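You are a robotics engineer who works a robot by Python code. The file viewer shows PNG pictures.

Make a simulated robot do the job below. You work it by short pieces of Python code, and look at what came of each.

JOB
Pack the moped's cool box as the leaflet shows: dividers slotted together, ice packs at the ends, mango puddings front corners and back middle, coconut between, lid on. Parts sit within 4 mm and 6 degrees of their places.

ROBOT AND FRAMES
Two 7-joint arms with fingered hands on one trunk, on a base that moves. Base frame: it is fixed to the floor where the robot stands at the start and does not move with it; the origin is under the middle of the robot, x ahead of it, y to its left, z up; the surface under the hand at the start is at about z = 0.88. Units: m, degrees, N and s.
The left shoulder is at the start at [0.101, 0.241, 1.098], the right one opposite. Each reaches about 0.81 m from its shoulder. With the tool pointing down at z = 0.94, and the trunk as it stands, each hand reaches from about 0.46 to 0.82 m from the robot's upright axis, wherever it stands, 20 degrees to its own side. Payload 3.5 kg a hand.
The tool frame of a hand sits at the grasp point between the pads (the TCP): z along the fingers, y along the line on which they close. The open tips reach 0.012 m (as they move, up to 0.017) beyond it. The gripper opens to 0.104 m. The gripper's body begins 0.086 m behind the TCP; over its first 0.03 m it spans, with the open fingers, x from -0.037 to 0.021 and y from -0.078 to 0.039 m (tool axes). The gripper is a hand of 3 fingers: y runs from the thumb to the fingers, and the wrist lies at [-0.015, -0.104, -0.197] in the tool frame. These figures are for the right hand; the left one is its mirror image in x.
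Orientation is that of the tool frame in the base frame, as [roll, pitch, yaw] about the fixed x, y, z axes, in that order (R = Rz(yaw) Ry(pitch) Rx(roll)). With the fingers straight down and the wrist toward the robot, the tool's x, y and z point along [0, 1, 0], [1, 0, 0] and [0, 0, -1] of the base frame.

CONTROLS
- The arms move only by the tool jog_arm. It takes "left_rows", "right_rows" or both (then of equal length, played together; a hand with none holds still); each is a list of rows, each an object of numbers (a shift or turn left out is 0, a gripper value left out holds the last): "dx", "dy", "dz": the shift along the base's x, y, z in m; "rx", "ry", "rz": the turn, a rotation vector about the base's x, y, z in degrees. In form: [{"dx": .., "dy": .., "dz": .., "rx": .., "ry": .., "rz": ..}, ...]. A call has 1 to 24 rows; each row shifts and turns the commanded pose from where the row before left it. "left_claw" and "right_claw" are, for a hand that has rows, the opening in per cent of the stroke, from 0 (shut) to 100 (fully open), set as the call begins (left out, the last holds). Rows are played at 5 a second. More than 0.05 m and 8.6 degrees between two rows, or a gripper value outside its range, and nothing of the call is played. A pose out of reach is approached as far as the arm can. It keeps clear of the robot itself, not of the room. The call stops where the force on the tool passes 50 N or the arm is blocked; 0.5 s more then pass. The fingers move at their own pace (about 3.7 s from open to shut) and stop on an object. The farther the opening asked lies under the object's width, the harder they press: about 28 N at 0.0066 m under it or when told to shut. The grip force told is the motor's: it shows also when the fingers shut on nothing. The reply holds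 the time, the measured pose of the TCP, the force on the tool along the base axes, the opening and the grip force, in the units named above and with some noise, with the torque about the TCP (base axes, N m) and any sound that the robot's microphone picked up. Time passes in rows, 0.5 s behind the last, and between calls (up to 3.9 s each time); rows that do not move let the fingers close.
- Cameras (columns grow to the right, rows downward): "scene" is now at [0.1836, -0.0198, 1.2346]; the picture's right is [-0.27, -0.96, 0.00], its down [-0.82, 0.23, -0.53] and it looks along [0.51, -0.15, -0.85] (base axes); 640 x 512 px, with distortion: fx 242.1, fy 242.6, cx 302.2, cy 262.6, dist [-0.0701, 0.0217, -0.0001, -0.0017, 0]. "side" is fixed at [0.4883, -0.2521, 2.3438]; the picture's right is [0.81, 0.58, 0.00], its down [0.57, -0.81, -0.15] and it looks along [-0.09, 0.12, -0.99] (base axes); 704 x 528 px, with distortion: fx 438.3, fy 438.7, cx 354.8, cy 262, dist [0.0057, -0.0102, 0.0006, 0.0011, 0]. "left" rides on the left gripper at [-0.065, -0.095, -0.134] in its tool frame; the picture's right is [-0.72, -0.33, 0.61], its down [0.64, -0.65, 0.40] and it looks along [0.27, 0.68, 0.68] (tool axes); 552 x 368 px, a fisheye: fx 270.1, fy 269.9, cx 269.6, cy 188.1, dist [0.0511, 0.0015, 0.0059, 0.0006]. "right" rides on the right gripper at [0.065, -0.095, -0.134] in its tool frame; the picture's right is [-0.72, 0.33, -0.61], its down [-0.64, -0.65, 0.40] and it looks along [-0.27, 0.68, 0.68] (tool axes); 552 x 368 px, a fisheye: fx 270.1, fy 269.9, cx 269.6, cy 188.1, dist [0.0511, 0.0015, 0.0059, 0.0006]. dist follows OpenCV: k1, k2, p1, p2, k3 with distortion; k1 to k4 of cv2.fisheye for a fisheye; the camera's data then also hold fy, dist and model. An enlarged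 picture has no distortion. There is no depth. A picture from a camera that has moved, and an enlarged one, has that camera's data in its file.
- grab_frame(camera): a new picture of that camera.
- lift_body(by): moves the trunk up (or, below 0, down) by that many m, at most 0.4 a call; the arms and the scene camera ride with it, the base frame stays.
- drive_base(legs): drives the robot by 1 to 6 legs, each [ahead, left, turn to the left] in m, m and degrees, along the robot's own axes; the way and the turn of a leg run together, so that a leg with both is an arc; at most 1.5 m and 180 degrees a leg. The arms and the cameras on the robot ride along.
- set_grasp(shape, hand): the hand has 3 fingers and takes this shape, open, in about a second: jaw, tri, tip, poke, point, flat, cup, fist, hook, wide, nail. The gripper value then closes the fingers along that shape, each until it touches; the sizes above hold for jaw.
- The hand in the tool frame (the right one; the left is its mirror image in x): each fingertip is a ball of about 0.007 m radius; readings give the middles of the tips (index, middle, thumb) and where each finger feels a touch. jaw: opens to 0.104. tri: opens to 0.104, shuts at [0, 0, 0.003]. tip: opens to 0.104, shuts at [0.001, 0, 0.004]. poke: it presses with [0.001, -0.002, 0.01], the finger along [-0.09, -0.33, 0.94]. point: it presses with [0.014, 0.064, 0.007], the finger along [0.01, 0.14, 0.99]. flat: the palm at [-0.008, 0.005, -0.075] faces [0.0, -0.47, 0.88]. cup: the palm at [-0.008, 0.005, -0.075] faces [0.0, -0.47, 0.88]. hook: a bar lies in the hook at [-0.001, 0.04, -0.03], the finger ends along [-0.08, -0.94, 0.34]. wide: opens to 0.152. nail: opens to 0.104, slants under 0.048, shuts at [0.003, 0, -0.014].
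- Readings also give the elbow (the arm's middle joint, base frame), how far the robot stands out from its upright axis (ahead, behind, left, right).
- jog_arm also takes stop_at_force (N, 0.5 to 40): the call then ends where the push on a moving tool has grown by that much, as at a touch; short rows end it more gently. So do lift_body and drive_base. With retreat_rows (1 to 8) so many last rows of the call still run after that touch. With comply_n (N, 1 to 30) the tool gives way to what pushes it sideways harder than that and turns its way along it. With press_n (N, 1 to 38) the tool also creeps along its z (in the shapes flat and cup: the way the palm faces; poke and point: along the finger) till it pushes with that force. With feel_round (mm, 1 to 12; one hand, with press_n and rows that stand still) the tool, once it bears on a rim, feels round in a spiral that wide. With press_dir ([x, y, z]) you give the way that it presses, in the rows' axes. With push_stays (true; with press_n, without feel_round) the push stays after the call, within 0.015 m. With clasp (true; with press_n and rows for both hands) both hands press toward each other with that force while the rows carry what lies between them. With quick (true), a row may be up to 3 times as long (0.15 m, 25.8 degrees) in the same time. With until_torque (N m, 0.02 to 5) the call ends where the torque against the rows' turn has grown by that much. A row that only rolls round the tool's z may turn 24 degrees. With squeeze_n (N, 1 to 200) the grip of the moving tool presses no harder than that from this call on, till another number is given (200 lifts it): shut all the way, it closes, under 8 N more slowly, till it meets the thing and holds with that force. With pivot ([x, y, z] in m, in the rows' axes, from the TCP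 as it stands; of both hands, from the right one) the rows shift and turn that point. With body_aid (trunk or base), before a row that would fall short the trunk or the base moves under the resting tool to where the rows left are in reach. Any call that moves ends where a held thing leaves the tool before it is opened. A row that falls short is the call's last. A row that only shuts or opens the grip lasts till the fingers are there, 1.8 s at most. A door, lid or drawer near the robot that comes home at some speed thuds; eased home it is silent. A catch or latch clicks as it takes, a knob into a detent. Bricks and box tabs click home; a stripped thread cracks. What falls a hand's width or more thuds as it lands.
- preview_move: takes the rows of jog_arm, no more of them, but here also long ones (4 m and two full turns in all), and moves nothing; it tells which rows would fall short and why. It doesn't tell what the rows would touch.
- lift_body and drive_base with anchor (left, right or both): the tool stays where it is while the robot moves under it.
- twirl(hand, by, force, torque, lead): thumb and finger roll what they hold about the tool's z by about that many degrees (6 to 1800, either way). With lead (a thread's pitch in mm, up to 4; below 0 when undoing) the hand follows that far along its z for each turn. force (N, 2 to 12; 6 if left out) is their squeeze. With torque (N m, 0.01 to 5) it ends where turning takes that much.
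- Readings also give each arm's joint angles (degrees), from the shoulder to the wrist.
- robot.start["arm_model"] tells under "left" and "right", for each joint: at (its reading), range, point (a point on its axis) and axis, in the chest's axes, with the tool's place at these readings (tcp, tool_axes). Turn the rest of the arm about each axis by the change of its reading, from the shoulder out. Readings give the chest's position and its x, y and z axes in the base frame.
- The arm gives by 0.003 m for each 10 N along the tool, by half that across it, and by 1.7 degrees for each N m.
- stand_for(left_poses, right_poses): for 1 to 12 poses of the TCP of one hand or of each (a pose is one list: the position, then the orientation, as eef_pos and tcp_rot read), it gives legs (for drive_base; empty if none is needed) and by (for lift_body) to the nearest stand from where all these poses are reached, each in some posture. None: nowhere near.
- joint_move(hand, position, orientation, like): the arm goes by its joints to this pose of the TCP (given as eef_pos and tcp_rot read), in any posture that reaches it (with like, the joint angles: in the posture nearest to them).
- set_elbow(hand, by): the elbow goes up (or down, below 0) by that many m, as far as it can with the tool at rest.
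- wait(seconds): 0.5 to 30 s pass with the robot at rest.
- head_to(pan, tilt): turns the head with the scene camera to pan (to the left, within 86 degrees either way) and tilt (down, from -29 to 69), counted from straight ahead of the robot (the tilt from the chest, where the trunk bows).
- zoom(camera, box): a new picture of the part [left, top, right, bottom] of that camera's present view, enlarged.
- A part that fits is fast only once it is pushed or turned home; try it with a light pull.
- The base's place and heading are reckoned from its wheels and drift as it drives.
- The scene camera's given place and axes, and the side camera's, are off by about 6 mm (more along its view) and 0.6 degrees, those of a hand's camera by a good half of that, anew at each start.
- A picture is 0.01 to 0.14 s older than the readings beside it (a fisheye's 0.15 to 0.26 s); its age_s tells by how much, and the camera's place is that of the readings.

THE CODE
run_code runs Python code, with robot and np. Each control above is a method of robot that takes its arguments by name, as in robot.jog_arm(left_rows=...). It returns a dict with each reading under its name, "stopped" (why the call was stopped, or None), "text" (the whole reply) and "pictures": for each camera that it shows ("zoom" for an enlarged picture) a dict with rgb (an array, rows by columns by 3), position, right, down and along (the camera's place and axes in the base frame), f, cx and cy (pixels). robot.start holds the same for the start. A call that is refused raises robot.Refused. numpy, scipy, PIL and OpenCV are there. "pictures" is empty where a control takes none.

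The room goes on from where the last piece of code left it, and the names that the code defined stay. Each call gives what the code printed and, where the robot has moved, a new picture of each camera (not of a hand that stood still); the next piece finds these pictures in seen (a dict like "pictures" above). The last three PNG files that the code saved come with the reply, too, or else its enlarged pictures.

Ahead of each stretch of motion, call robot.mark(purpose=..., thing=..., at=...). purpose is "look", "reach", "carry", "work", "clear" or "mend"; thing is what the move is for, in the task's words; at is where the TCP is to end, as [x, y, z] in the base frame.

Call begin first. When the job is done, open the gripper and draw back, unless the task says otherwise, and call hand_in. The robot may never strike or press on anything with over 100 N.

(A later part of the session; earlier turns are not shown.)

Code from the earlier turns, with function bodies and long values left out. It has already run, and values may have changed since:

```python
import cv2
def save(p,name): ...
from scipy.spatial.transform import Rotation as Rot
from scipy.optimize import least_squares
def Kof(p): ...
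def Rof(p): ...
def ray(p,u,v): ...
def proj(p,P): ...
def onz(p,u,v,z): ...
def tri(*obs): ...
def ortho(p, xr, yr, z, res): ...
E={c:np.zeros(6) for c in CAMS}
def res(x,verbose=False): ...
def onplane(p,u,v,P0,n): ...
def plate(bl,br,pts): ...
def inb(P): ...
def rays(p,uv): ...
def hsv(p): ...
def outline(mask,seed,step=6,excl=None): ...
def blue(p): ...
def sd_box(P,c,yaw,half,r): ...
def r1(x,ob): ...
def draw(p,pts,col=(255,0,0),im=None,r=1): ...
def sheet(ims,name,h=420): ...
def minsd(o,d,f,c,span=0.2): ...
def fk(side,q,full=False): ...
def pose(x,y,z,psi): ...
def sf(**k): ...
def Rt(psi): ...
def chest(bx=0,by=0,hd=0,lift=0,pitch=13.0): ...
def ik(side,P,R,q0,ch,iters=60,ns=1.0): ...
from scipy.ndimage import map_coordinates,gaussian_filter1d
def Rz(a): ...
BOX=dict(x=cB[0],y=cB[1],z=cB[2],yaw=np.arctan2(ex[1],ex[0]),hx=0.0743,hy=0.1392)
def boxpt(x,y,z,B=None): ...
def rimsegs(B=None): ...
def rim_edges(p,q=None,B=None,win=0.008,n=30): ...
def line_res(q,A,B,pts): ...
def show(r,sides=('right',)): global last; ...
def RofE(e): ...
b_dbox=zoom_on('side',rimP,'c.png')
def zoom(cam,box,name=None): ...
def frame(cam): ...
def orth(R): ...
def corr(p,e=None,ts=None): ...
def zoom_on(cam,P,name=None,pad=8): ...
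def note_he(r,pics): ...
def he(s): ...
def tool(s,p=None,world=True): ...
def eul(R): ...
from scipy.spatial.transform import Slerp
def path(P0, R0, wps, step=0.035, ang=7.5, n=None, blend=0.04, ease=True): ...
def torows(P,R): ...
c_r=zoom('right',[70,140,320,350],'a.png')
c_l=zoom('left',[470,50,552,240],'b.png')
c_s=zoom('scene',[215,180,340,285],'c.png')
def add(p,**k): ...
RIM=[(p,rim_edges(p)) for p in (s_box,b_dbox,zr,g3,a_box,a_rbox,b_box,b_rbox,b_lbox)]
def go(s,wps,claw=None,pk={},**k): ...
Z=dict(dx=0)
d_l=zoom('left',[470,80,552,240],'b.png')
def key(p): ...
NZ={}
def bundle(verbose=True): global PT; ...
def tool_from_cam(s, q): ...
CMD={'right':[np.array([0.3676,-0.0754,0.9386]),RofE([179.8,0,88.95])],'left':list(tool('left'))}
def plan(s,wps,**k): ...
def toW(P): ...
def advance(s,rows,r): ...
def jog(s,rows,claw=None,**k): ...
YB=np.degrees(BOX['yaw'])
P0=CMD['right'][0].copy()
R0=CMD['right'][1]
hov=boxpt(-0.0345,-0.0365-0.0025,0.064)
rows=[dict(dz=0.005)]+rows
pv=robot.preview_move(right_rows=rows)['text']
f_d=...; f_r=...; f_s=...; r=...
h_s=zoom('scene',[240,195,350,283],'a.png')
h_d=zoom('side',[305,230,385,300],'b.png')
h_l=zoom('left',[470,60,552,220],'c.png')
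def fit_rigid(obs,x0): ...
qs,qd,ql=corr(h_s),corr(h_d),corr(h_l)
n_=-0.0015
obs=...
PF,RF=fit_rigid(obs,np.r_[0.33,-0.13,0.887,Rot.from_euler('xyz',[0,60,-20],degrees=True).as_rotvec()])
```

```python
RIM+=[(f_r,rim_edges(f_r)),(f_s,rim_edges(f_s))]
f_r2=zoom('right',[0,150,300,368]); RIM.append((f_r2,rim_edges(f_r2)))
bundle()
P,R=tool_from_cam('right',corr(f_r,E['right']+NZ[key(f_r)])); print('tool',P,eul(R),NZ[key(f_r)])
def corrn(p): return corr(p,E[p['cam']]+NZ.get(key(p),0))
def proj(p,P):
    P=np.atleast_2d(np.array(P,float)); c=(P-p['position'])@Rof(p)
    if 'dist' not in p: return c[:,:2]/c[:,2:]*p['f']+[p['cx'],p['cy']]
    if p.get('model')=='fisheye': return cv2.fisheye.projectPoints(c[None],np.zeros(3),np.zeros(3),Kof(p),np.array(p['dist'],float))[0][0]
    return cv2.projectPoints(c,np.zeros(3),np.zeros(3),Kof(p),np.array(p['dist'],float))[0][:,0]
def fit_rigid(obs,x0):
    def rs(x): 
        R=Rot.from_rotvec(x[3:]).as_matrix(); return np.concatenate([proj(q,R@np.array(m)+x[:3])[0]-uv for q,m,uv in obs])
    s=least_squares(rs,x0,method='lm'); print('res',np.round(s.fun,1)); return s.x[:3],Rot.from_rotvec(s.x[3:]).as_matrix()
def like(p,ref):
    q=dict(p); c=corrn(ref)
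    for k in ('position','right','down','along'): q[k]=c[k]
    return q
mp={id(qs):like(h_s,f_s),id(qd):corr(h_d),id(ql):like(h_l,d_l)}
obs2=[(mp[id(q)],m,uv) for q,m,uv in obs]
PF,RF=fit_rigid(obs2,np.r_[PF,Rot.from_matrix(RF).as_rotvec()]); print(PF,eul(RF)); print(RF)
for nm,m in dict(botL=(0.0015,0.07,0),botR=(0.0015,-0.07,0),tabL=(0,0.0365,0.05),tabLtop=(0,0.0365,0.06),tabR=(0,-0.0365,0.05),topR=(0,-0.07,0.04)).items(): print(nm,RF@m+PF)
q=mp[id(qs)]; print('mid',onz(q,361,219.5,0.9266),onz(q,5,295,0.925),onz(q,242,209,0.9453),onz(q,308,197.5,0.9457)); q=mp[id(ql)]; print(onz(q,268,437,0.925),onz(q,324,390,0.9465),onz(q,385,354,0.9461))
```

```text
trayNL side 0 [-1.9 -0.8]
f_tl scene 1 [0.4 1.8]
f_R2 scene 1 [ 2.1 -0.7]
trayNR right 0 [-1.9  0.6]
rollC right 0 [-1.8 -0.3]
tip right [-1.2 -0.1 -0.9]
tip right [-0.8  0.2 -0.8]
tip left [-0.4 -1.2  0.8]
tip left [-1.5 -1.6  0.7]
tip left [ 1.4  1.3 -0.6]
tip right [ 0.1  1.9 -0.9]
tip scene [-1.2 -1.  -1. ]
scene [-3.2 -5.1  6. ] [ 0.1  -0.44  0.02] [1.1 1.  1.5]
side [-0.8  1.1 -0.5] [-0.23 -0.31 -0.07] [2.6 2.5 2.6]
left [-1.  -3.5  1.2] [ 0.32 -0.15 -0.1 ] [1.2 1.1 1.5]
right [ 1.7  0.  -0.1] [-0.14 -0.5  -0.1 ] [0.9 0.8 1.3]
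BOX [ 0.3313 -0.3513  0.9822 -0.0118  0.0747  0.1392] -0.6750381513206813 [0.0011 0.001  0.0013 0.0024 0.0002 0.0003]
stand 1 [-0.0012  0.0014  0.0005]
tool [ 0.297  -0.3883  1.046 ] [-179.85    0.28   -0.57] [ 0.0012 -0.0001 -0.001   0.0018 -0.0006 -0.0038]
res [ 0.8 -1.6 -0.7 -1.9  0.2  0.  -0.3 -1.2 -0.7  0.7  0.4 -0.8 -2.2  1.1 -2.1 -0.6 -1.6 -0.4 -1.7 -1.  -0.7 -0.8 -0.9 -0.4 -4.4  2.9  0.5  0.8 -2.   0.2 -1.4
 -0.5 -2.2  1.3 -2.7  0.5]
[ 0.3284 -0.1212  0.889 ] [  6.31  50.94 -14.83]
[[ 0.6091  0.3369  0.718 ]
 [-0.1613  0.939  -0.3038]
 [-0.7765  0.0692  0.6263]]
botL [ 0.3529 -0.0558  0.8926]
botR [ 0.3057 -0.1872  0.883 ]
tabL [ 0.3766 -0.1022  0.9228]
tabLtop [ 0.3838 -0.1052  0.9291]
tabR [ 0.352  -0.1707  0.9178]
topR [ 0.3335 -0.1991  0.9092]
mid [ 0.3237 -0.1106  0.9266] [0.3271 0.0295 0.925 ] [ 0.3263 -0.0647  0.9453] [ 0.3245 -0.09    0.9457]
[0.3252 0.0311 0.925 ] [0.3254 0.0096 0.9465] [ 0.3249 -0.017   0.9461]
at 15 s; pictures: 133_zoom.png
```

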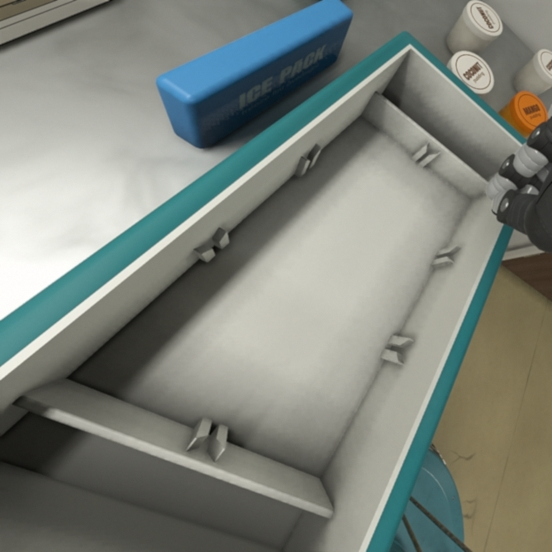

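```python
qr,ql_,qs_=corrn(c_r),corrn(c_l),corrn(c_s)
Pt,Rt_=tool_from_cam('right',qr)
def intool(X): return np.round(Rt_.T@(X-Pt),4)
for nm,o in dict(thumbIP=[(qr,427,273),(ql_,492,196)],thumbtip=[(qr,419,268),(ql_,452,201),(qs_,347,160)],idxDIP=[(qr,456,150),(ql_,328,177)],idxPIP=[(qr,499,107),(ql_,324,144)],idxtip=[(qr,443,191),(ql_,358,184)],midtip=[(qr,473,216),(ql_,396,161)],thumbMCP=[(qr,510,295),(qs_,345,100)]).items():
    X,rs=tri(*o); print(nm,intool(X),rs)
print('thumb underside',[intool(onplane(ql_,u,v,Pt,Rt_[:,0])) for u,v in [(455,219),(480,212),(510,205),(551,181)]])
print('thumb inner',[intool(onplane(ql_,u,v,Pt,Rt_[:,0])) for u,v in [(433,205),(440,192),(470,184),(510,152)]])
print('index inner',[intool(onplane(ql_,u,v,Pt+0.006*Rt_[:,0],Rt_[:,0])) for u,v in [(350,201),(377,188),(366,160),(368,128),(388,95)]])
print('index outer',[intool(onplane(ql_,u,v,Pt+0.006*Rt_[:,0],Rt_[:,0])) for u,v in [(330,194),(312,175),(304,143),(330,95),(362,52)]])
```

```text
thumbIP [ 0.0073 -0.0293 -0.0171] [0.001, 0.001]
thumbtip [-0.0021 -0.0158  0.0059] [0.0011, 0.0007, 0.0005]
idxDIP [ 0.0133  0.0257 -0.01  ] [0.0001, 0.0001]
idxPIP [ 0.0163  0.0313 -0.0357] [0.0003, 0.0003]
idxtip [0.0044 0.0169 0.0025] [0.0011, 0.0011]
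midtip [-0.0113  0.0149  0.0002] [0.0009, 0.0009]
thumbMCP [-0.0009 -0.0378 -0.0498] [0.0002, 0.0002]
thumb underside [array([-0.    , -0.0217,  0.0133]), array([ 0.    , -0.0275,  0.0047]), array([ 0.    , -0.0342, -0.0041]), array([-0.    , -0.0394, -0.0227])]
thumb inner [array([-0.    , -0.0116,  0.0079]), array([-0.    , -0.011 , -0.0017]), array([ 0.    , -0.0184, -0.011 ]), array([ 0.    , -0.023 , -0.0338])]
index inner [array([0.006 , 0.0161, 0.0127]), array([ 0.006 ,  0.0085, -0.0016]), array([ 0.006 ,  0.0179, -0.0184]), array([ 0.006 ,  0.023 , -0.0387]), array([ 0.006 ,  0.0216, -0.0596])]
index outer [array([0.006 , 0.0255, 0.0116]), array([0.006 , 0.0367, 0.0011]), array([ 0.006 ,  0.0456, -0.0203]), array([ 0.006 ,  0.0426, -0.0543]), array([ 0.006 ,  0.0372, -0.0806])]
at 15 s; pictures: none, as the robot has not moved
```

```python
def Rx(d): return Rot.from_euler('x',d,degrees=True).as_matrix()
def Ry(d): return Rot.from_euler('y',d,degrees=True).as_matrix()
def go(s,wps,claw=None,pk={},mark=None,tail=0,**k):
    rows=plan(s,wps,**pk)+[Z]*tail; pv=robot.preview_move(**{s+'_rows':rows})['text']
    if not pv.startswith('every'): print(pv); raise Exception('not in reach')
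    if mark: robot.mark(purpose=mark[0],thing=mark[1],at=[float(v) for v in wps[-1][0]])
    return jog(s,rows,claw,**k)
CMD['right']=[np.array([0.2962,-0.388,1.0453]),RofE([-179.9,0.15,-0.7])]
YB=np.degrees(BOX['yaw']); Rg=Rt(89.3)@Rx(-5); g=np.array([0.3257,-0.0715,0.926])
r=go('right',[([0.335,-0.20,1.04],Rt(60)),(g+[0,-0.005,0.085],Rg),(g+[0,0,0.04],Rg),(g,Rg)],claw=16,pk=dict(n=17,blend=0.04),mark=('reach','short divider'))
zoom('left',[470,80,552,240],'b.png'); j_r=zoom('right',[90,120,340,330],'a.png')
```

```text
t 19.0 stopped: None
  right [0.3233, -0.0732, 0.9258] [175.2, -0.3, 89.2] F [0.1, 1.4, -0.3] T [0.0, -0.01, 0.01] w 0.015 gf 0.1
   q [105.3, 21.8, -121.4, 117.7, -140.2, 72.6, -66.0] elbow [0.1951, -0.3311, 1.2495] tips [[0.0063, 0.0154, 0.0039], [-0.0106, 0.0153, 0.0037], [-0.0003, -0.0162, 0.0028]]
   right joints allow a turn about the tool's z of [290.0, -60.0]
   cmd [ 0.3257 -0.0715  0.926 ] [175.    0.   89.3] meas [ 0.3231 -0.072   0.9259] [175.13  -0.21  89.27] diff mm [-2.6 -0.5 -0.1]
at 19 s; pictures: scene, right, side, b.png, a.png
```

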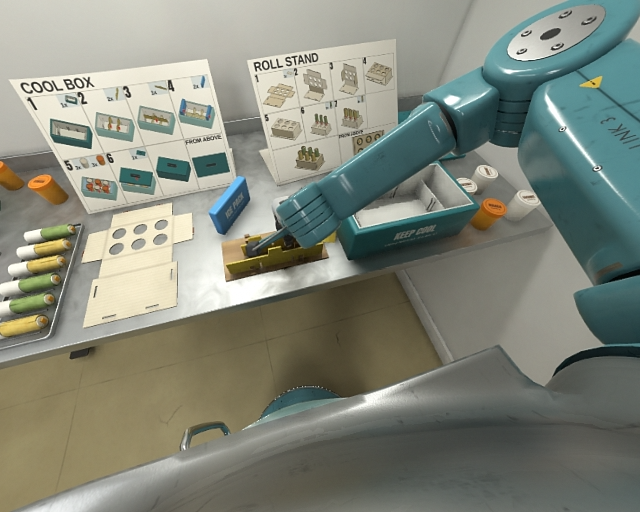

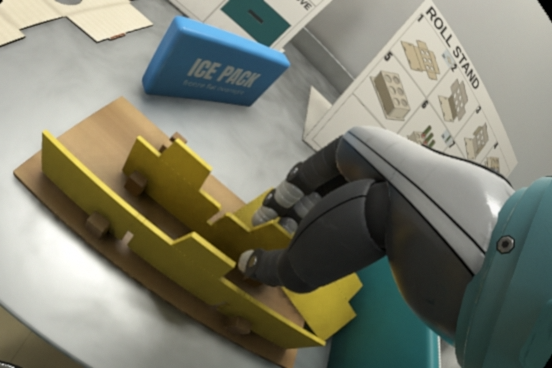

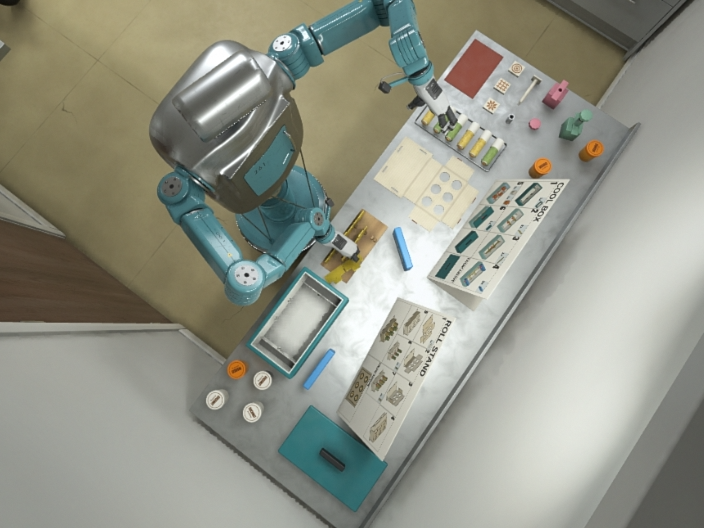

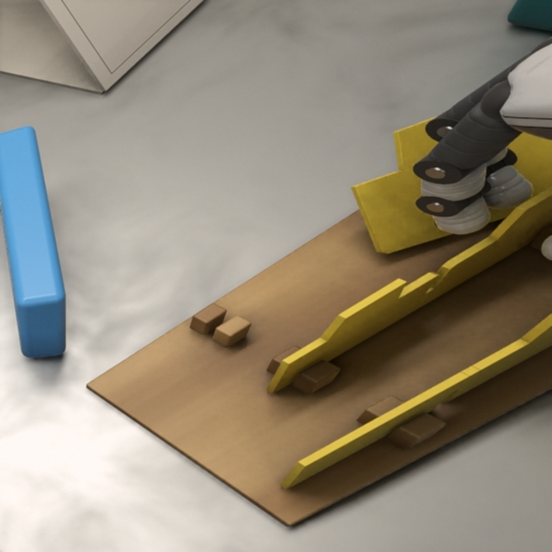

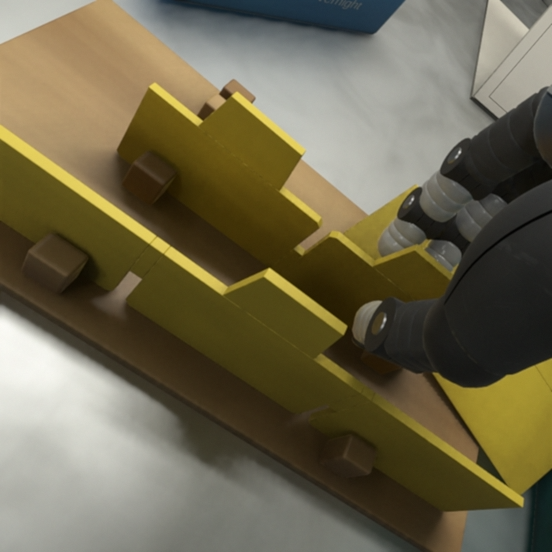

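```python
def camtool(p):
    s=p['cam']; o,Rc=he(s); q=dict(p); q['position']=o+Rc@E[s][:3]; q['right'],q['down'],q['along']=(Rc@Rot.from_rotvec(E[s][3:]).as_matrix()).T; return q
SH=dict(tl=(0,0.07,0.04),L1=(0,0.0495,0.06),L2=(0,0.0235,0.06),R1=(0,-0.0235,0.06),R2=(0,-0.0495,0.06),tr=(0,-0.07,0.04),bl=(-0.0015,0.07,0.001),br=(-0.0015,-0.07,0.001),L0=(0,0.0525,0.04),L3=(-0.0015,0.0205,0.04),R0=(0,-0.0205,0.04),sb=(-0.0015,0.002,0.019))
q=camtool(j_r)
x0=np.r_[0.03,0,0.04,Rot.from_matrix(Rg.T).as_rotvec()]
Pd,Rd=fit_rigid([(q,SH[k],uv) for k,uv in dict(tl=(152.5,85),L1=(237,94),L2=(303,151),R1=(417,247),bl=(117,150),L0=(201,123),R0=(375,262),L3=(279,191),sb=(294,249)).items()],x0)
print(Pd,Rd,sep='\n'); print('plate y at pinch',(Rd@[0,-0.031,0.037]+Pd))
Pw,Rw=CMD['right']; print('world',Rw@Pd+Pw,eul(Rw@Rd))
```

```text
res [ 0.5 -0.7 -2.2 -0.8  2.   1.4 -0.4 -0.6  0.2  0.7  0.2  0.  -0.7  0.3  1.   0.1 -0.4 -0.3]
[ 0.0302 -0.0016  0.0415]
[[ 0.0042  1.      0.0016]
 [ 0.9973 -0.0043  0.0739]
 [ 0.0739  0.0013 -0.9973]]
plate y at pinch [-0.0007  0.0013  0.0046]
world [ 0.3281 -0.0413  0.8845] [-0.1  -0.76 -0.46]
at 19 s; pictures: none, as the robot has not moved
```

```python
CMD['right'][0]=np.array([0.3228,-0.0712,0.9265])
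r=jog('right',[dict(dx=0.0024),Z,Z,Z,Z,Z],claw=0,squeeze_n=7)
zoom('left',[470,80,552,240],'b.png'); k_r=zoom('right',[90,120,340,330],'a.png')
```

```text
t 20.3 stopped: None
  right [0.3251, -0.0727, 0.9268] [175.3, -0.2, 89.3] F [-0.6, 0.3, 1.2] T [0.01, 0.01, -0.05] w 0.0 gf 6.5
   q [105.3, 21.9, -121.3, 117.2, -139.9, 72.2, -66.4] elbow [0.1933, -0.3295, 1.25] tips [[0.0056, 0.0041, 0.0039], [-0.0104, 0.0074, 0.0027], [0.0004, -0.0089, 0.0038]]
   left_mean force [-0.24, 0.1, 0.2]
   right_mean force [-0.1, 0.05, 0.67]
   right_touch [[0.0056, -0.0007, 0.0048], [-0.0109, -0.001, 0.0027], [0.0003, -0.0037, 0.0039]]
   right joints allow a turn about the tool's z of [290.0, -60.0]
   cmd [ 0.3252 -0.0712  0.9265] [175.    0.   89.3] meas [ 0.3245 -0.0718  0.9259] [175.2   -0.25  89.19] diff mm [-0.7 -0.6 -0.6]
at 20 s; pictures: scene, right, side, b.png, a.png
```

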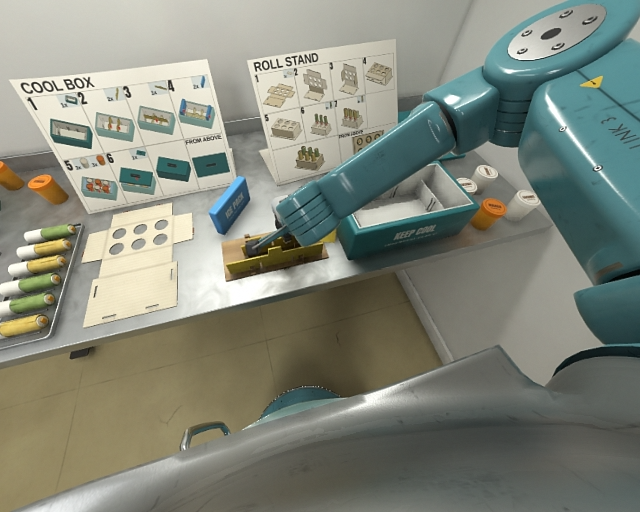

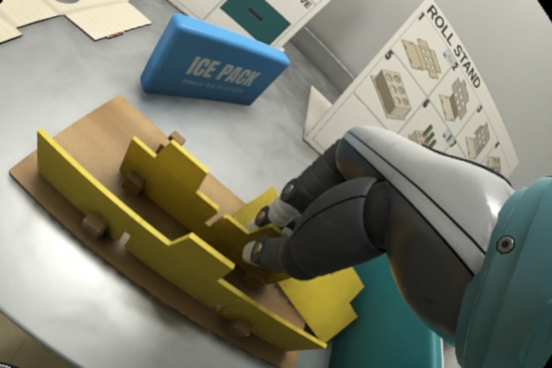

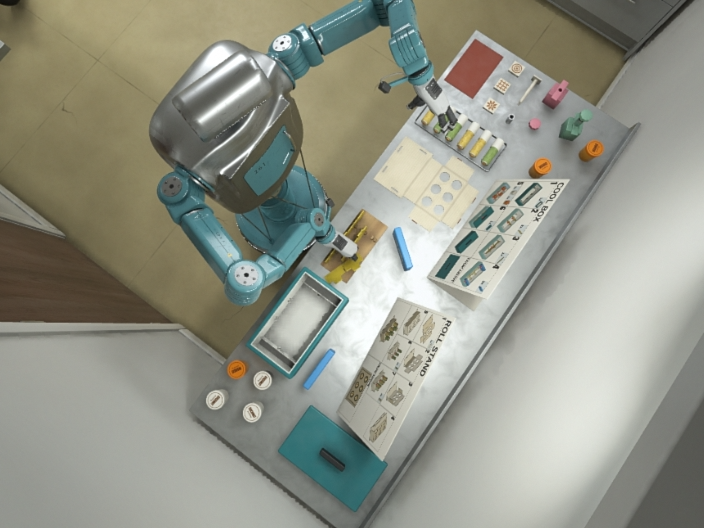

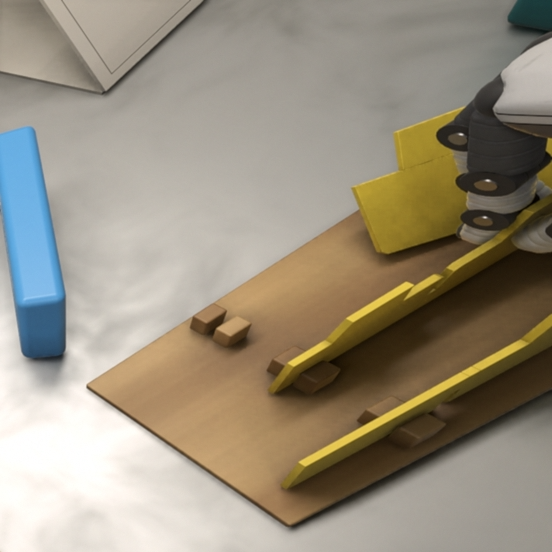

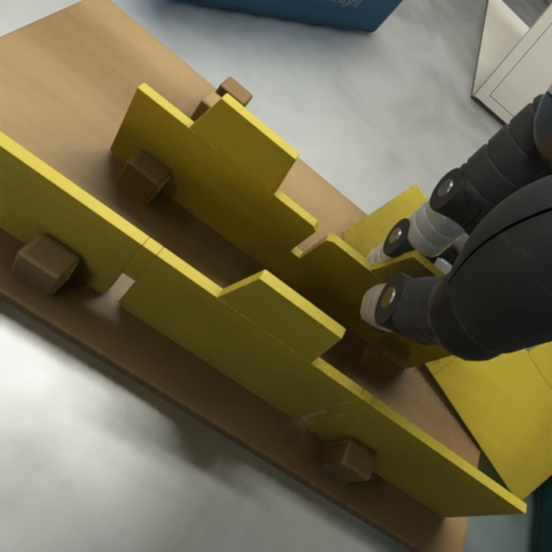

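```python
robot.mark(purpose='carry',thing='short divider',at=[0.325,-0.071,0.9565])
r=jog('right',[dict(dz=0.004),dict(dz=0.007),dict(dz=0.008),dict(dz=0.007),dict(dz=0.004)])
k_l=zoom('left',[470,80,552,240],'b.png'); k_r=zoom('right',[90,120,340,330],'a.png')
```

```text
t 21.7 stopped: None
  right [0.3253, -0.0722, 0.9563] [175.0, -0.2, 89.3] F [-0.4, 0.8, -0.9] T [-0.03, 0.04, -0.02] w 0.0 gf 6.8
   q [109.1, 23.1, -119.1, 119.1, -135.4, 73.0, -68.8] elbow [0.1917, -0.3364, 1.2709] tips [[0.0058, 0.0038, 0.0036], [-0.0097, 0.0076, 0.0033], [-0.0012, -0.0091, 0.0029]]
   right_touch [[0.004, -0.0024, 0.0037], [-0.012, 0.0012, 0.0031], [-0.0003, -0.004, 0.0032]]
   right joints allow a turn about the tool's z of [290.0, -60.0]
   cmd [ 0.3252 -0.0712  0.9565] [175.    0.   89.3] meas [ 0.3248 -0.0714  0.9558] [175.08  -0.22  89.3 ] diff mm [-0.4 -0.2 -0.7]
at 22 s; pictures: scene, right, side, b.png, a.png
```

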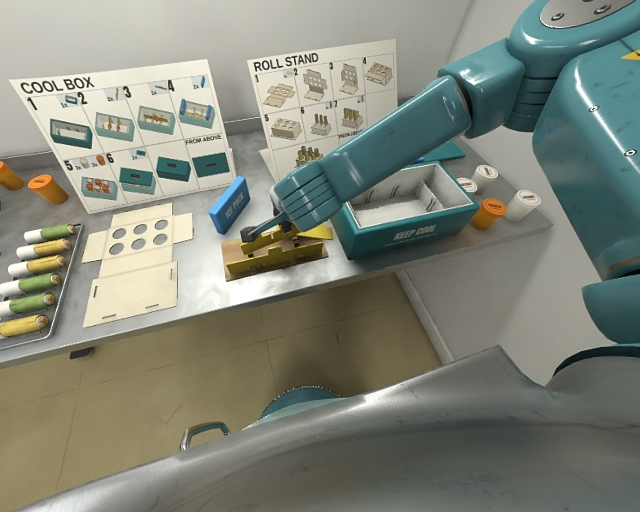

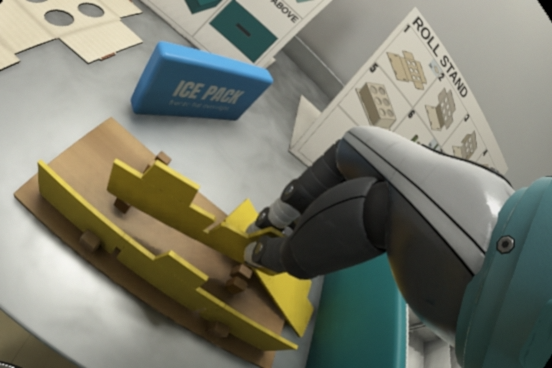

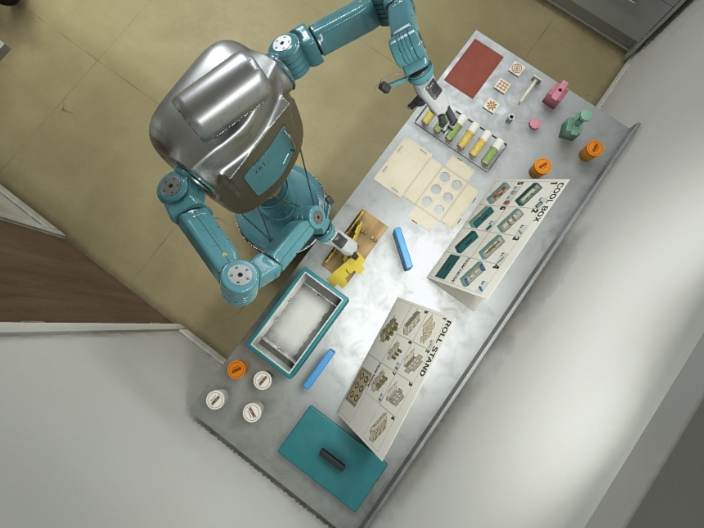

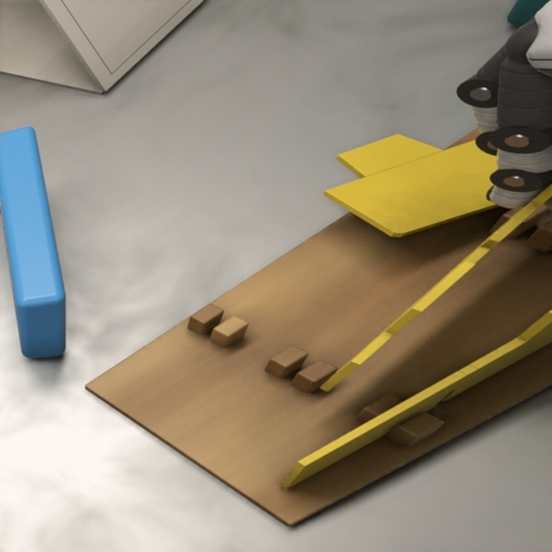

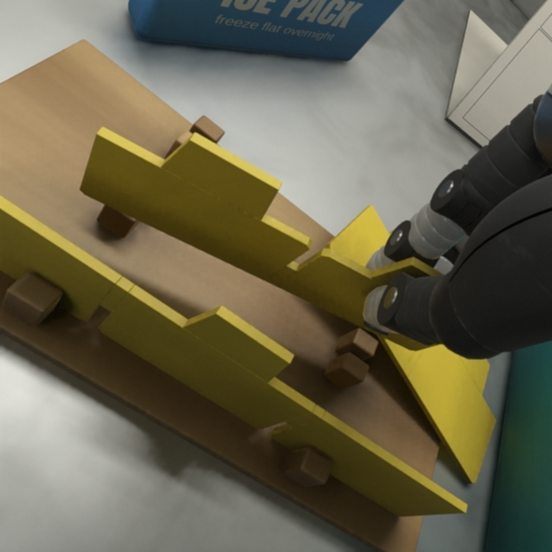

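```python
q=camtool(k_r)
Pd,Rd=fit_rigid([(q,SH[k],uv) for k,uv in dict(tl=(102,130),L1=(195,136),L2=(279,186),R1=(414,259),bl=(80,188),L0=(165,161),R0=(371,272),L3=(261,220),sb=(287,266)).items()],np.r_[Pd,Rot.from_matrix(Rd).as_rotvec()])
print(Pd,Rd,sep='\n'); print('pinch',(Rd@[0,-0.031,0.037]+Pd))
Pw,Rw=CMD['right']; print('world',Rw@Pd+Pw,eul(Rw@Rd))
m_s=zoom('scene',[240,195,350,283],'a.png'); m_d=zoom('side',[305,230,385,300],'b.png')
```

```text
res [-0.4 -0.9 -1.3 -0.5  2.8 -0.5 -1.4  0.7  0.9  1.  -1.   1.4 -0.1  0.6  1.1 -0.4 -0.7 -1.2]
[ 0.0295 -0.0069  0.0402]
[[ 0.1923  0.9813  0.009 ]
 [ 0.9811 -0.1921 -0.0233]
 [-0.0211  0.0133 -0.9997]]
pinch [-0.0006 -0.0018  0.0028]
world [ 0.3222 -0.0417  0.9159] [-1.73 -6.12 10.45]
at 22 s; pictures: a.png, b.png
```

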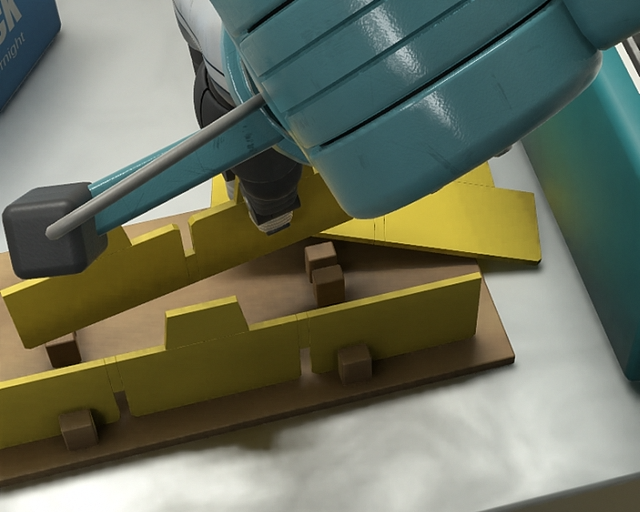

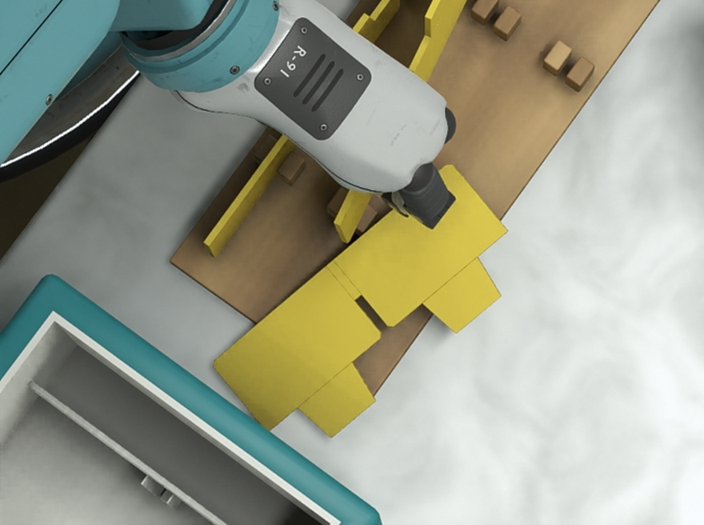

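```python
def toolfor(Pobj,Robj,Pd,Rd): R=Robj@Rd.T; return np.array(Pobj)-R@Pd,R
Rdiv=Rz(BOX['yaw']-np.pi/2)
Ph,Rh=toolfor(boxpt(0,-0.0365,0.014),Rdiv,Pd,Rd); print(Ph,eul(Rh))
P0,R0=CMD['right']
mid=Slerp([0,1],Rot.from_matrix([R0,Rh]))(0.25).as_matrix()
r=go('right',[(P0+[0,0,0.065],R0),([0.33,-0.13,1.05],mid),(Ph+[0,0.01,0.013],Rh),(Ph,Rh)],pk=dict(n=23,blend=0.04),mark=('carry','short divider'))
rimP=[s[0] for s in rimsegs()]
n_r=zoom('right',[90,120,340,330],'a.png'); n_r2=zoom('right',[10,60,330,368]); n_s=zoom_on('scene',rimP+[Ph+[0.1,0,0.02]],'b.png'); n_d=zoom_on('side',rimP,'c.png')
```

```text
[ 0.3    -0.3894  1.0359] [-178.67   -0.52  -11.76]
t 26.7 stopped: None
  right [0.3013, -0.3899, 1.0348] [-178.5, -0.3, -11.3] F [0.3, -0.2, -0.1] T [-0.01, 0.01, -0.01] w 0.0 gf 7.1
   q [120.5, 53.0, -119.1, 104.5, -97.6, 107.5, -32.9] elbow [0.0959, -0.4694, 1.2886] tips [[0.0058, 0.0038, 0.0036], [-0.0097, 0.0076, 0.0033], [-0.0006, -0.0091, 0.004]]
   right_touch [[0.0065, -0.0006, 0.0046], [-0.011, 0.0013, 0.0033], [0.0012, -0.0026, 0.0039]]
   right joints allow a turn about the tool's z of [220.0, -120.0]
   cmd [ 0.3    -0.3894  1.0359] [-178.67   -0.52  -11.76] meas [ 0.3012 -0.3881  1.0341] [-178.54   -0.32  -11.4 ] diff mm [ 1.2  1.3 -1.8]
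at 27 s; pictures: scene, right, side, a.png, b.png, c.png
```

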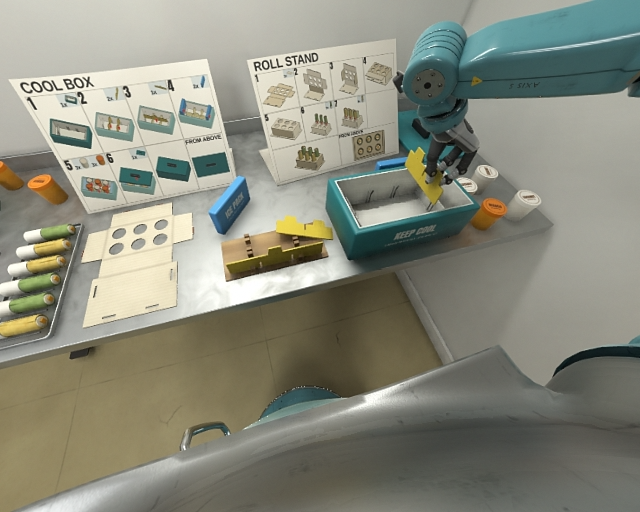

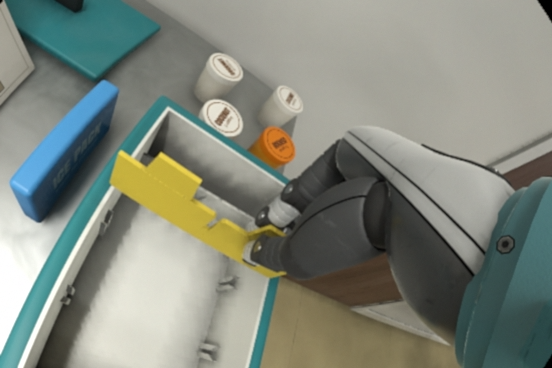

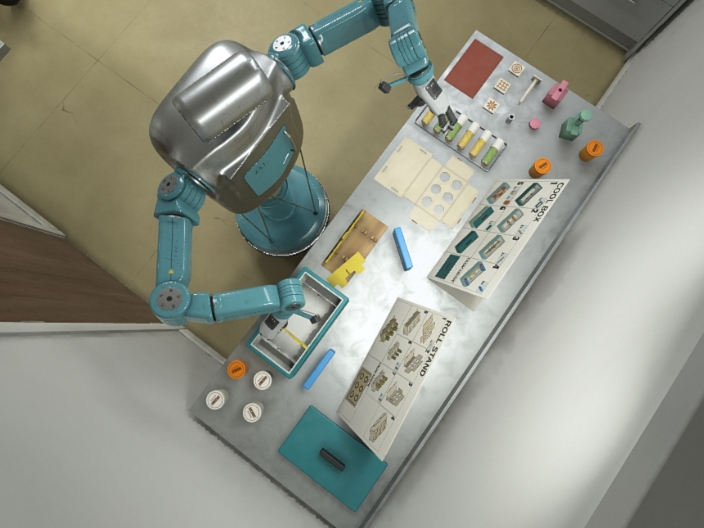

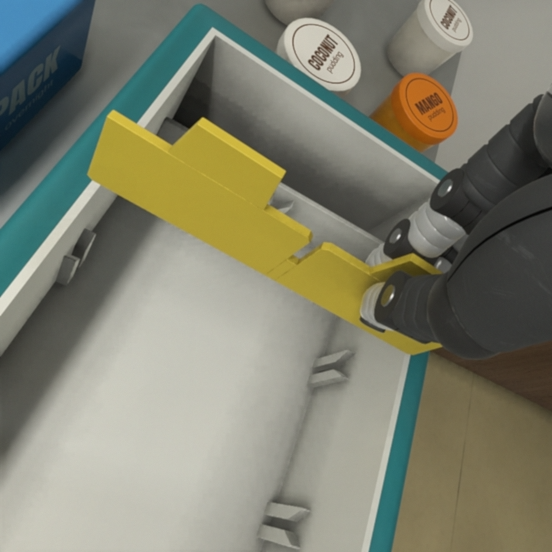

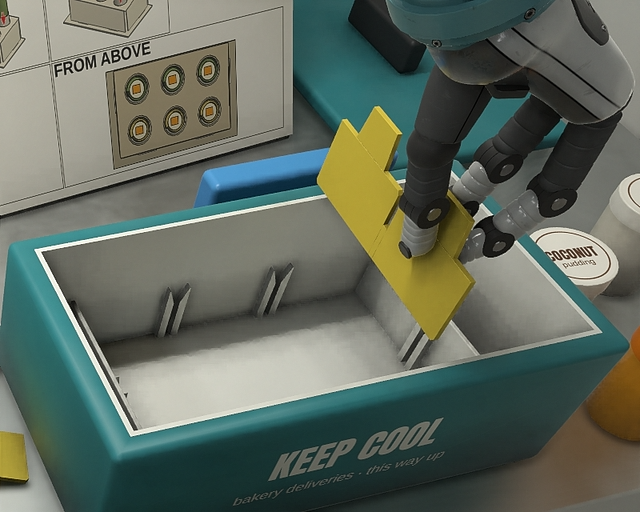

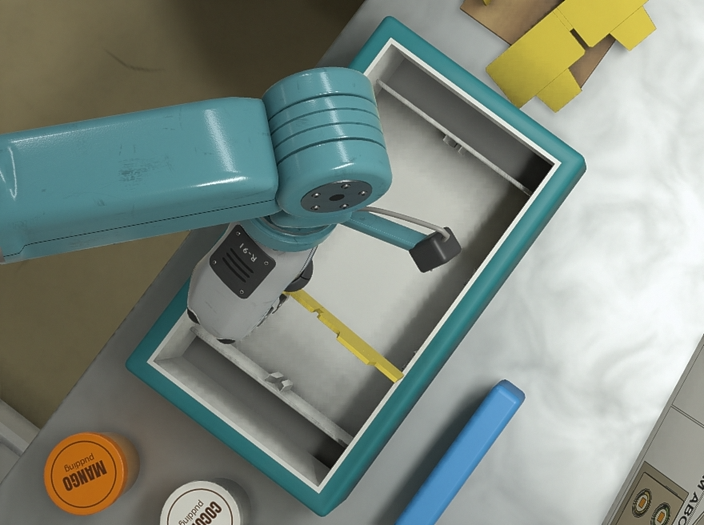

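```python
def locate(*ps,B=None,vb=True):
    # refine one camera's pose at this instant by the box rim
    cam=ps[0]['cam']; eds=[(p,rim_edges(p,B=B)) for p in ps]; sg=rimsegs(B)
    def rs(x):
        r=[x/np.r_[[0.0015]*3,[0.003]*3]]
        for p,ed in eds:
            q=corr(p,E[cam]+x); r+=[line_res(q,*sg[k],pts)/0.8 for k,pts in ed]
        return np.concatenate(r)
    s=least_squares(rs,np.zeros(6),x_scale=0.002,loss='soft_l1'); NZ[key(ps[0])]=s.x
    if vb: print('locate',cam,[[(k,len(x)) for k,x in ed] for p,ed in eds],np.round(s.x*1000,1),'rms %.2f'%(np.sqrt(np.mean(s.fun[6:]**2))*0.8 if len(s.fun)>6 else -1))
def inbox(P): return Rz(BOX['yaw']).T@(np.array(P)-[BOX['x'],BOX['y'],BOX['z']])
locate(n_r2,n_r); locate(n_s); locate(n_d)
qr,qs,qd=corrn(n_r),corrn(n_s),corrn(n_d)
SH.update(bl=(-0.0015,0.0695,0.0005),br=(-0.0015,-0.0695,0.0005),tl=(0,0.07,0.0395),tr=(0,-0.07,0.0395),L1=(0,0.0495,0.0595),L2=(0,0.0235,0.0595),R1=(0,-0.0235,0.0595),R2=(0,-0.0495,0.0595))
def ob(q,M,**k): return [(q,M[n],uv) for n,uv in k.items()]
o=ob(qr,SH,tl=(112,112),L1=(203,119),L2=(284,174),R1=(414,254.5),bl=(87,175),br=(411,354),L0=(171,147),R0=(373,269))+ob(qs,SH,tl=(344.5,119.5),L1=(377,107),L2=(400,134),tr=(473,281),bl=(317,180),br=(431,338))+ob(qd,SH,tl=(399,380),L1=(370,366),L2=(338,341))
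Pw_,Rw_=fit_rigid(o,np.r_[boxpt(0,-0.0365,0.014),Rot.from_matrix(Rdiv).as_rotvec()])
def report(M,Pw_,Rw_):
    for n in ('bl','br','tl','tr'): print('  ',n,np.round(inbox(Rw_@np.array([0,*M[n][1:]])+Pw_)*1000,1))
report(SH,Pw_,Rw_); print(eul(Rdiv.T@Rw_))
Pt,Rt_=tool_from_cam('right',qr); print('tool',Pt,eul(Rt_))
Pd,Rd=Rt_.T@(Pw_-Pt),Rt_.T@Rw_; print(Pd,Rd,sep='\n')
```

```text
locate right [[(1, 13), (2, 30), (3, 22)], [(1, 8), (2, 30), (3, 10)]] [ 0.4 -1.5 -2.2  0.4 -1.2  0.2] rms 0.11
locate scene [[(0, 30), (1, 30), (2, 20), (3, 22)]] [ 0.2 -0.3  0.2  0.  -0.5  0.3] rms 0.06
locate side [[(0, 30), (1, 7), (2, 30), (3, 30)]] [ 0.  -0.   0.1 -0.1  0.1  0.6] rms 0.05
res [ 1.9  0.5 -1.1 -0.5  0.6 -2.3 -3.5 -1.9  4.1  2.3 -0.9 -0.7  1.2 -0.2 -3.  -2.  -1.4 -1.5 -1.3 -2.4 -1.  -1.7 -0.9 -1.2 -2.7 -0.3 -1.3  0.9 -3.1 -1.2 -2.3
 -4.7 -0.8 -5.3]
   bl [ 73.5 -39.8  13. ]
   br [-65.3 -32.5  14.2]
   tl [ 74.3 -41.4  51.9]
   tr [-65.5 -34.1  53.1]
[-0.49  2.31 -3.02]
tool [ 0.3037 -0.3877  1.0357] [-178.52   -0.38  -11.37]
[ 0.0304 -0.0053  0.0408]
[[ 0.1332  0.9909  0.0206]
 [ 0.991  -0.1334  0.0129]
 [ 0.0155  0.0187 -0.9997]]
at 27 s; pictures: none, as the robot has not moved
```

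```python
def mirror(h): return h+[(-s,z) for s,z in h[::-1]]
PSH=mirror([(0.07,0),(0.07,0.0395),(0.0535,0.0395),(0.0495,0.0595),(0.0235,0.0595),(0.0195,0.0395),(0.002,0.0395),(0.002,0.019)])
PLG=mirror([(0.0343,0),(0.0343,0.0195),(0.0383,0.0195),(0.0383,0),(0.107,0),(0.107,0.0395),(0.017,0.0395),(0.013,0.0595)])
def yel(p):
    im=p['rgb'].astype(float); R,G,B=im[...,0],im[...,1],im[...,2]
    return np.minimum(R,G)-B-0.6*np.maximum(R-1.15*G,0)*2,(np.minimum(R,G)-B)/(G+8)
def sil_edges(q,prof,P,R,win,t=0.0015):
    Y,Yn=q.get('_y') or yel(q); q['_y']=(Y,Yn); H,W=Y.shape; out=[]; c=R.T@(q['position']-P)
    for i in range(len(prof)):
        a,b=np.array(prof[i]),np.array(prof[(i+1)%len(prof)]); L=np.linalg.norm(b-a)
        if L<0.012 or (abs(a[0]-b[0])<1e-6 and abs(a[0])<0.05): continue
        no=np.array([0,b[1]-a[1],a[0]-b[0]])/L
        vis=(c-[0,*a])@no>0; x=-np.sign(c[0])*t if vis else np.sign(c[0])*t
        A,B=np.array([x,*a]),np.array([x,*b]); pts=[]
        for u in np.linspace(0.003/L,1-0.003/L,max(4,int(L/0.005))):
            M=A+(B-A)*u; p0,p1,p2=proj(q,np.array([M,M+(B-A)/L*0.001,M+no*0.001])@R.T+P)
            if np.linalg.norm(p1-p0)<0.5: continue
            d=(p1-p0)/np.linalg.norm(p1-p0); nn=np.array([-d[1],d[0]]); nn*=np.sign((p2-p0)@nn); s=np.arange(-win-4,win+4.01,0.25); uv=p0+s[:,None]*nn
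            if uv.min()<1 or uv[:,0].max()>W-2 or uv[:,1].max()>H-2: continue
            y=map_coordinates(Y,[uv[:,1],uv[:,0]],order=1); yn=map_coordinates(Yn,[uv[:,1],uv[:,0]],order=1); g=-gaussian_filter1d(y,3,order=1)*4
            ii=np.arange(16,len(s)-16); ok=(yn[ii-10]>0.45)&(yn[ii+12]<0.38); gg=np.where(ok,g[ii],0); j=ii[gg.argmax()]
            if gg.max()<5 or g[j]<g[j-1] or g[j]<g[j+1]: continue
            pts.append(p0+s[j]*nn)
        if len(pts)>=2: out.append((A,B,np.array(pts)))
    return out
def fit_plate(qs,prof,P,R,wins=(8,4,2.5),name=None,prior=0.01):
    x=np.zeros(6); f=lambda x:(P+x[:3],Rot.from_rotvec(x[3:]).as_matrix()@R)
    for w in wins:
        ed=[(q,sil_edges(q,prof,*f(x),w)) for q in qs]
        def rs(x,split=False):
            Pp,Rr=f(x); r=[np.concatenate([line_res(q,Rr@A+Pp,Rr@B+Pp,pts) for A,B,pts in e]) if e else np.zeros(0) for q,e in ed]
            return r if split else np.concatenate(r+[x/np.r_[[prior]*3,[prior*15]*3]])
        x=least_squares(rs,x,loss='cauchy',f_scale=max(w/4,0.7),x_scale=np.r_[[0.001]*3,[0.015]*3]).x
    print('edge fit',[(q['cam'],len(r),round(float(np.median(np.abs(r))),2)) for q,r in zip(qs,rs(x,True)) if len(r)])
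    Pp,Rr=f(x)
    if name:
        ims=[]
        for q,e in ed:
            im=q['rgb'].copy()
            for t in (-0.0015,0.0015): cv2.polylines(im,[np.round(proj(q,np.array([(t,*a) for a in prof])@Rr.T+Pp)*16).astype(np.int32)],True,(0,0,255),1,cv2.LINE_AA,4)
            for A,B,pts in e: draw(q,pts,im=im)
            ims.append(im)
        sheet(ims,name,520)
    return Pp,Rr
for qq in ([qr],[qs],[qr,qs,qd]):
    P_,R_=fit_plate(qq,PSH,Pw_,Rw_,name='a.png'); report(SH,P_,R_); print(eul(Rdiv.T@R_))
```

```text
edge fit [('right', 68, 0.15)]
   bl [ 74.2 -38.4  15.5]
   br [-64.6 -31.5  15.5]
   tl [ 74.7 -39.3  54.5]
   tr [-65.2 -32.3  54.5]
[ 0.03  1.27 -2.84]
edge fit [('scene', 76, 0.09)]
   bl [ 72.5 -40.2  13.3]
   br [-66.3 -32.7  14. ]
   tl [ 73.2 -41.3  52.2]
   tr [-66.6 -33.7  53. ]
[-0.32  1.48 -3.1 ]
edge fit [('right', 54, 0.24), ('scene', 75, 0.25), ('side', 21, 3.41)]
   bl [ 71.3 -38.9  14.3]
   br [-67.5 -31.3  15.4]
   tl [ 72.  -39.9  53.3]
   tr [-67.7 -32.3  54.4]
[-0.46  1.44 -3.14]
at 27 s; pictures: a.png
```

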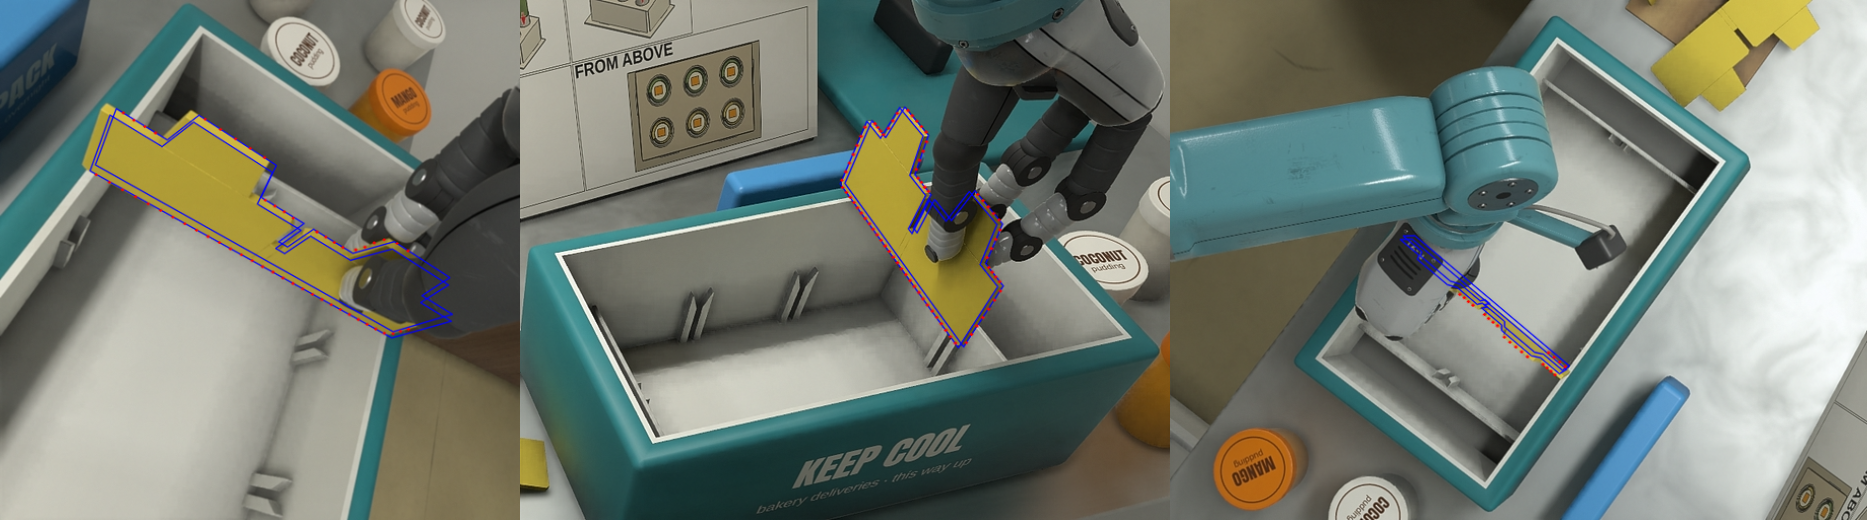

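```python
n_r=zoom('right',[90,120,340,330]); n_r2=zoom('right',[10,60,330,368]); n_s=zoom_on('scene',rimP+[Ph+[0.1,0,0.02]]); n_d=zoom_on('side',rimP)
print(n_r['position'],n_r['age_s'],qr['age_s'],n_s['age_s'])
locate(n_r2,n_r); locate(n_s); locate(n_d)
qr,qs,qd=corrn(n_r),corrn(n_s),corrn(n_d)
n_d2=zoom('side',[262,315,332,368]); qd2=corrn(n_d2)
for qq in ([qr],[qs],[qs,qd2],[qr,qs,qd2]):
    P_,R_=fit_plate(qq,PSH,Pw_,Rw_,name='a.png'); report(SH,P_,R_); print(eul(Rdiv.T@R_))
```

```text
[ 0.3839 -0.3126  1.1701] 0.231 0.231 0.039
locate right [[(1, 13), (2, 30), (3, 22)], [(1, 8), (2, 30), (3, 10)]] [ 0.4 -1.5 -2.2  0.4 -1.2  0.2] rms 0.11
locate scene [[(0, 30), (1, 30), (2, 20), (3, 22)]] [ 0.2 -0.3  0.2  0.1 -0.5  0.3] rms 0.06
locate side [[(0, 30), (1, 7), (2, 30), (3, 30)]] [ 0.  -0.   0.1 -0.1  0.1  0.5] rms 0.05
edge fit [('right', 68, 0.19)]
   bl [ 74.2 -38.4  15.5]
   br [-64.6 -31.5  15.4]
   tl [ 74.7 -39.3  54.5]
   tr [-65.2 -32.3  54.4]
[ 0.03  1.25 -2.84]
edge fit [('scene', 76, 0.06)]
   bl [ 72.7 -40.4  13.1]
   br [-66.1 -32.9  13.9]
   tl [ 73.4 -41.4  52.1]
   tr [-66.4 -33.9  52.9]
[-0.31  1.51 -3.08]
edge fit [('scene', 76, 0.25), ('side', 42, 0.13)]
   bl [ 73.8 -41.5  12.1]
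   br [-65.  -34.3  12.6]
   tl [ 74.4 -42.5  51.1]
   tr [-65.4 -35.3  51.6]
[-0.19  1.42 -2.97]
edge fit [('right', 16, 2.31), ('scene', 75, 0.26), ('side', 42, 0.08)]
   bl [ 73.8 -41.5  12.1]
   br [-65.1 -34.3  12.6]
   tl [ 74.3 -42.5  51.1]
   tr [-65.5 -35.3  51.6]
[-0.2   1.4  -2.97]
at 27 s; pictures: a.png
```

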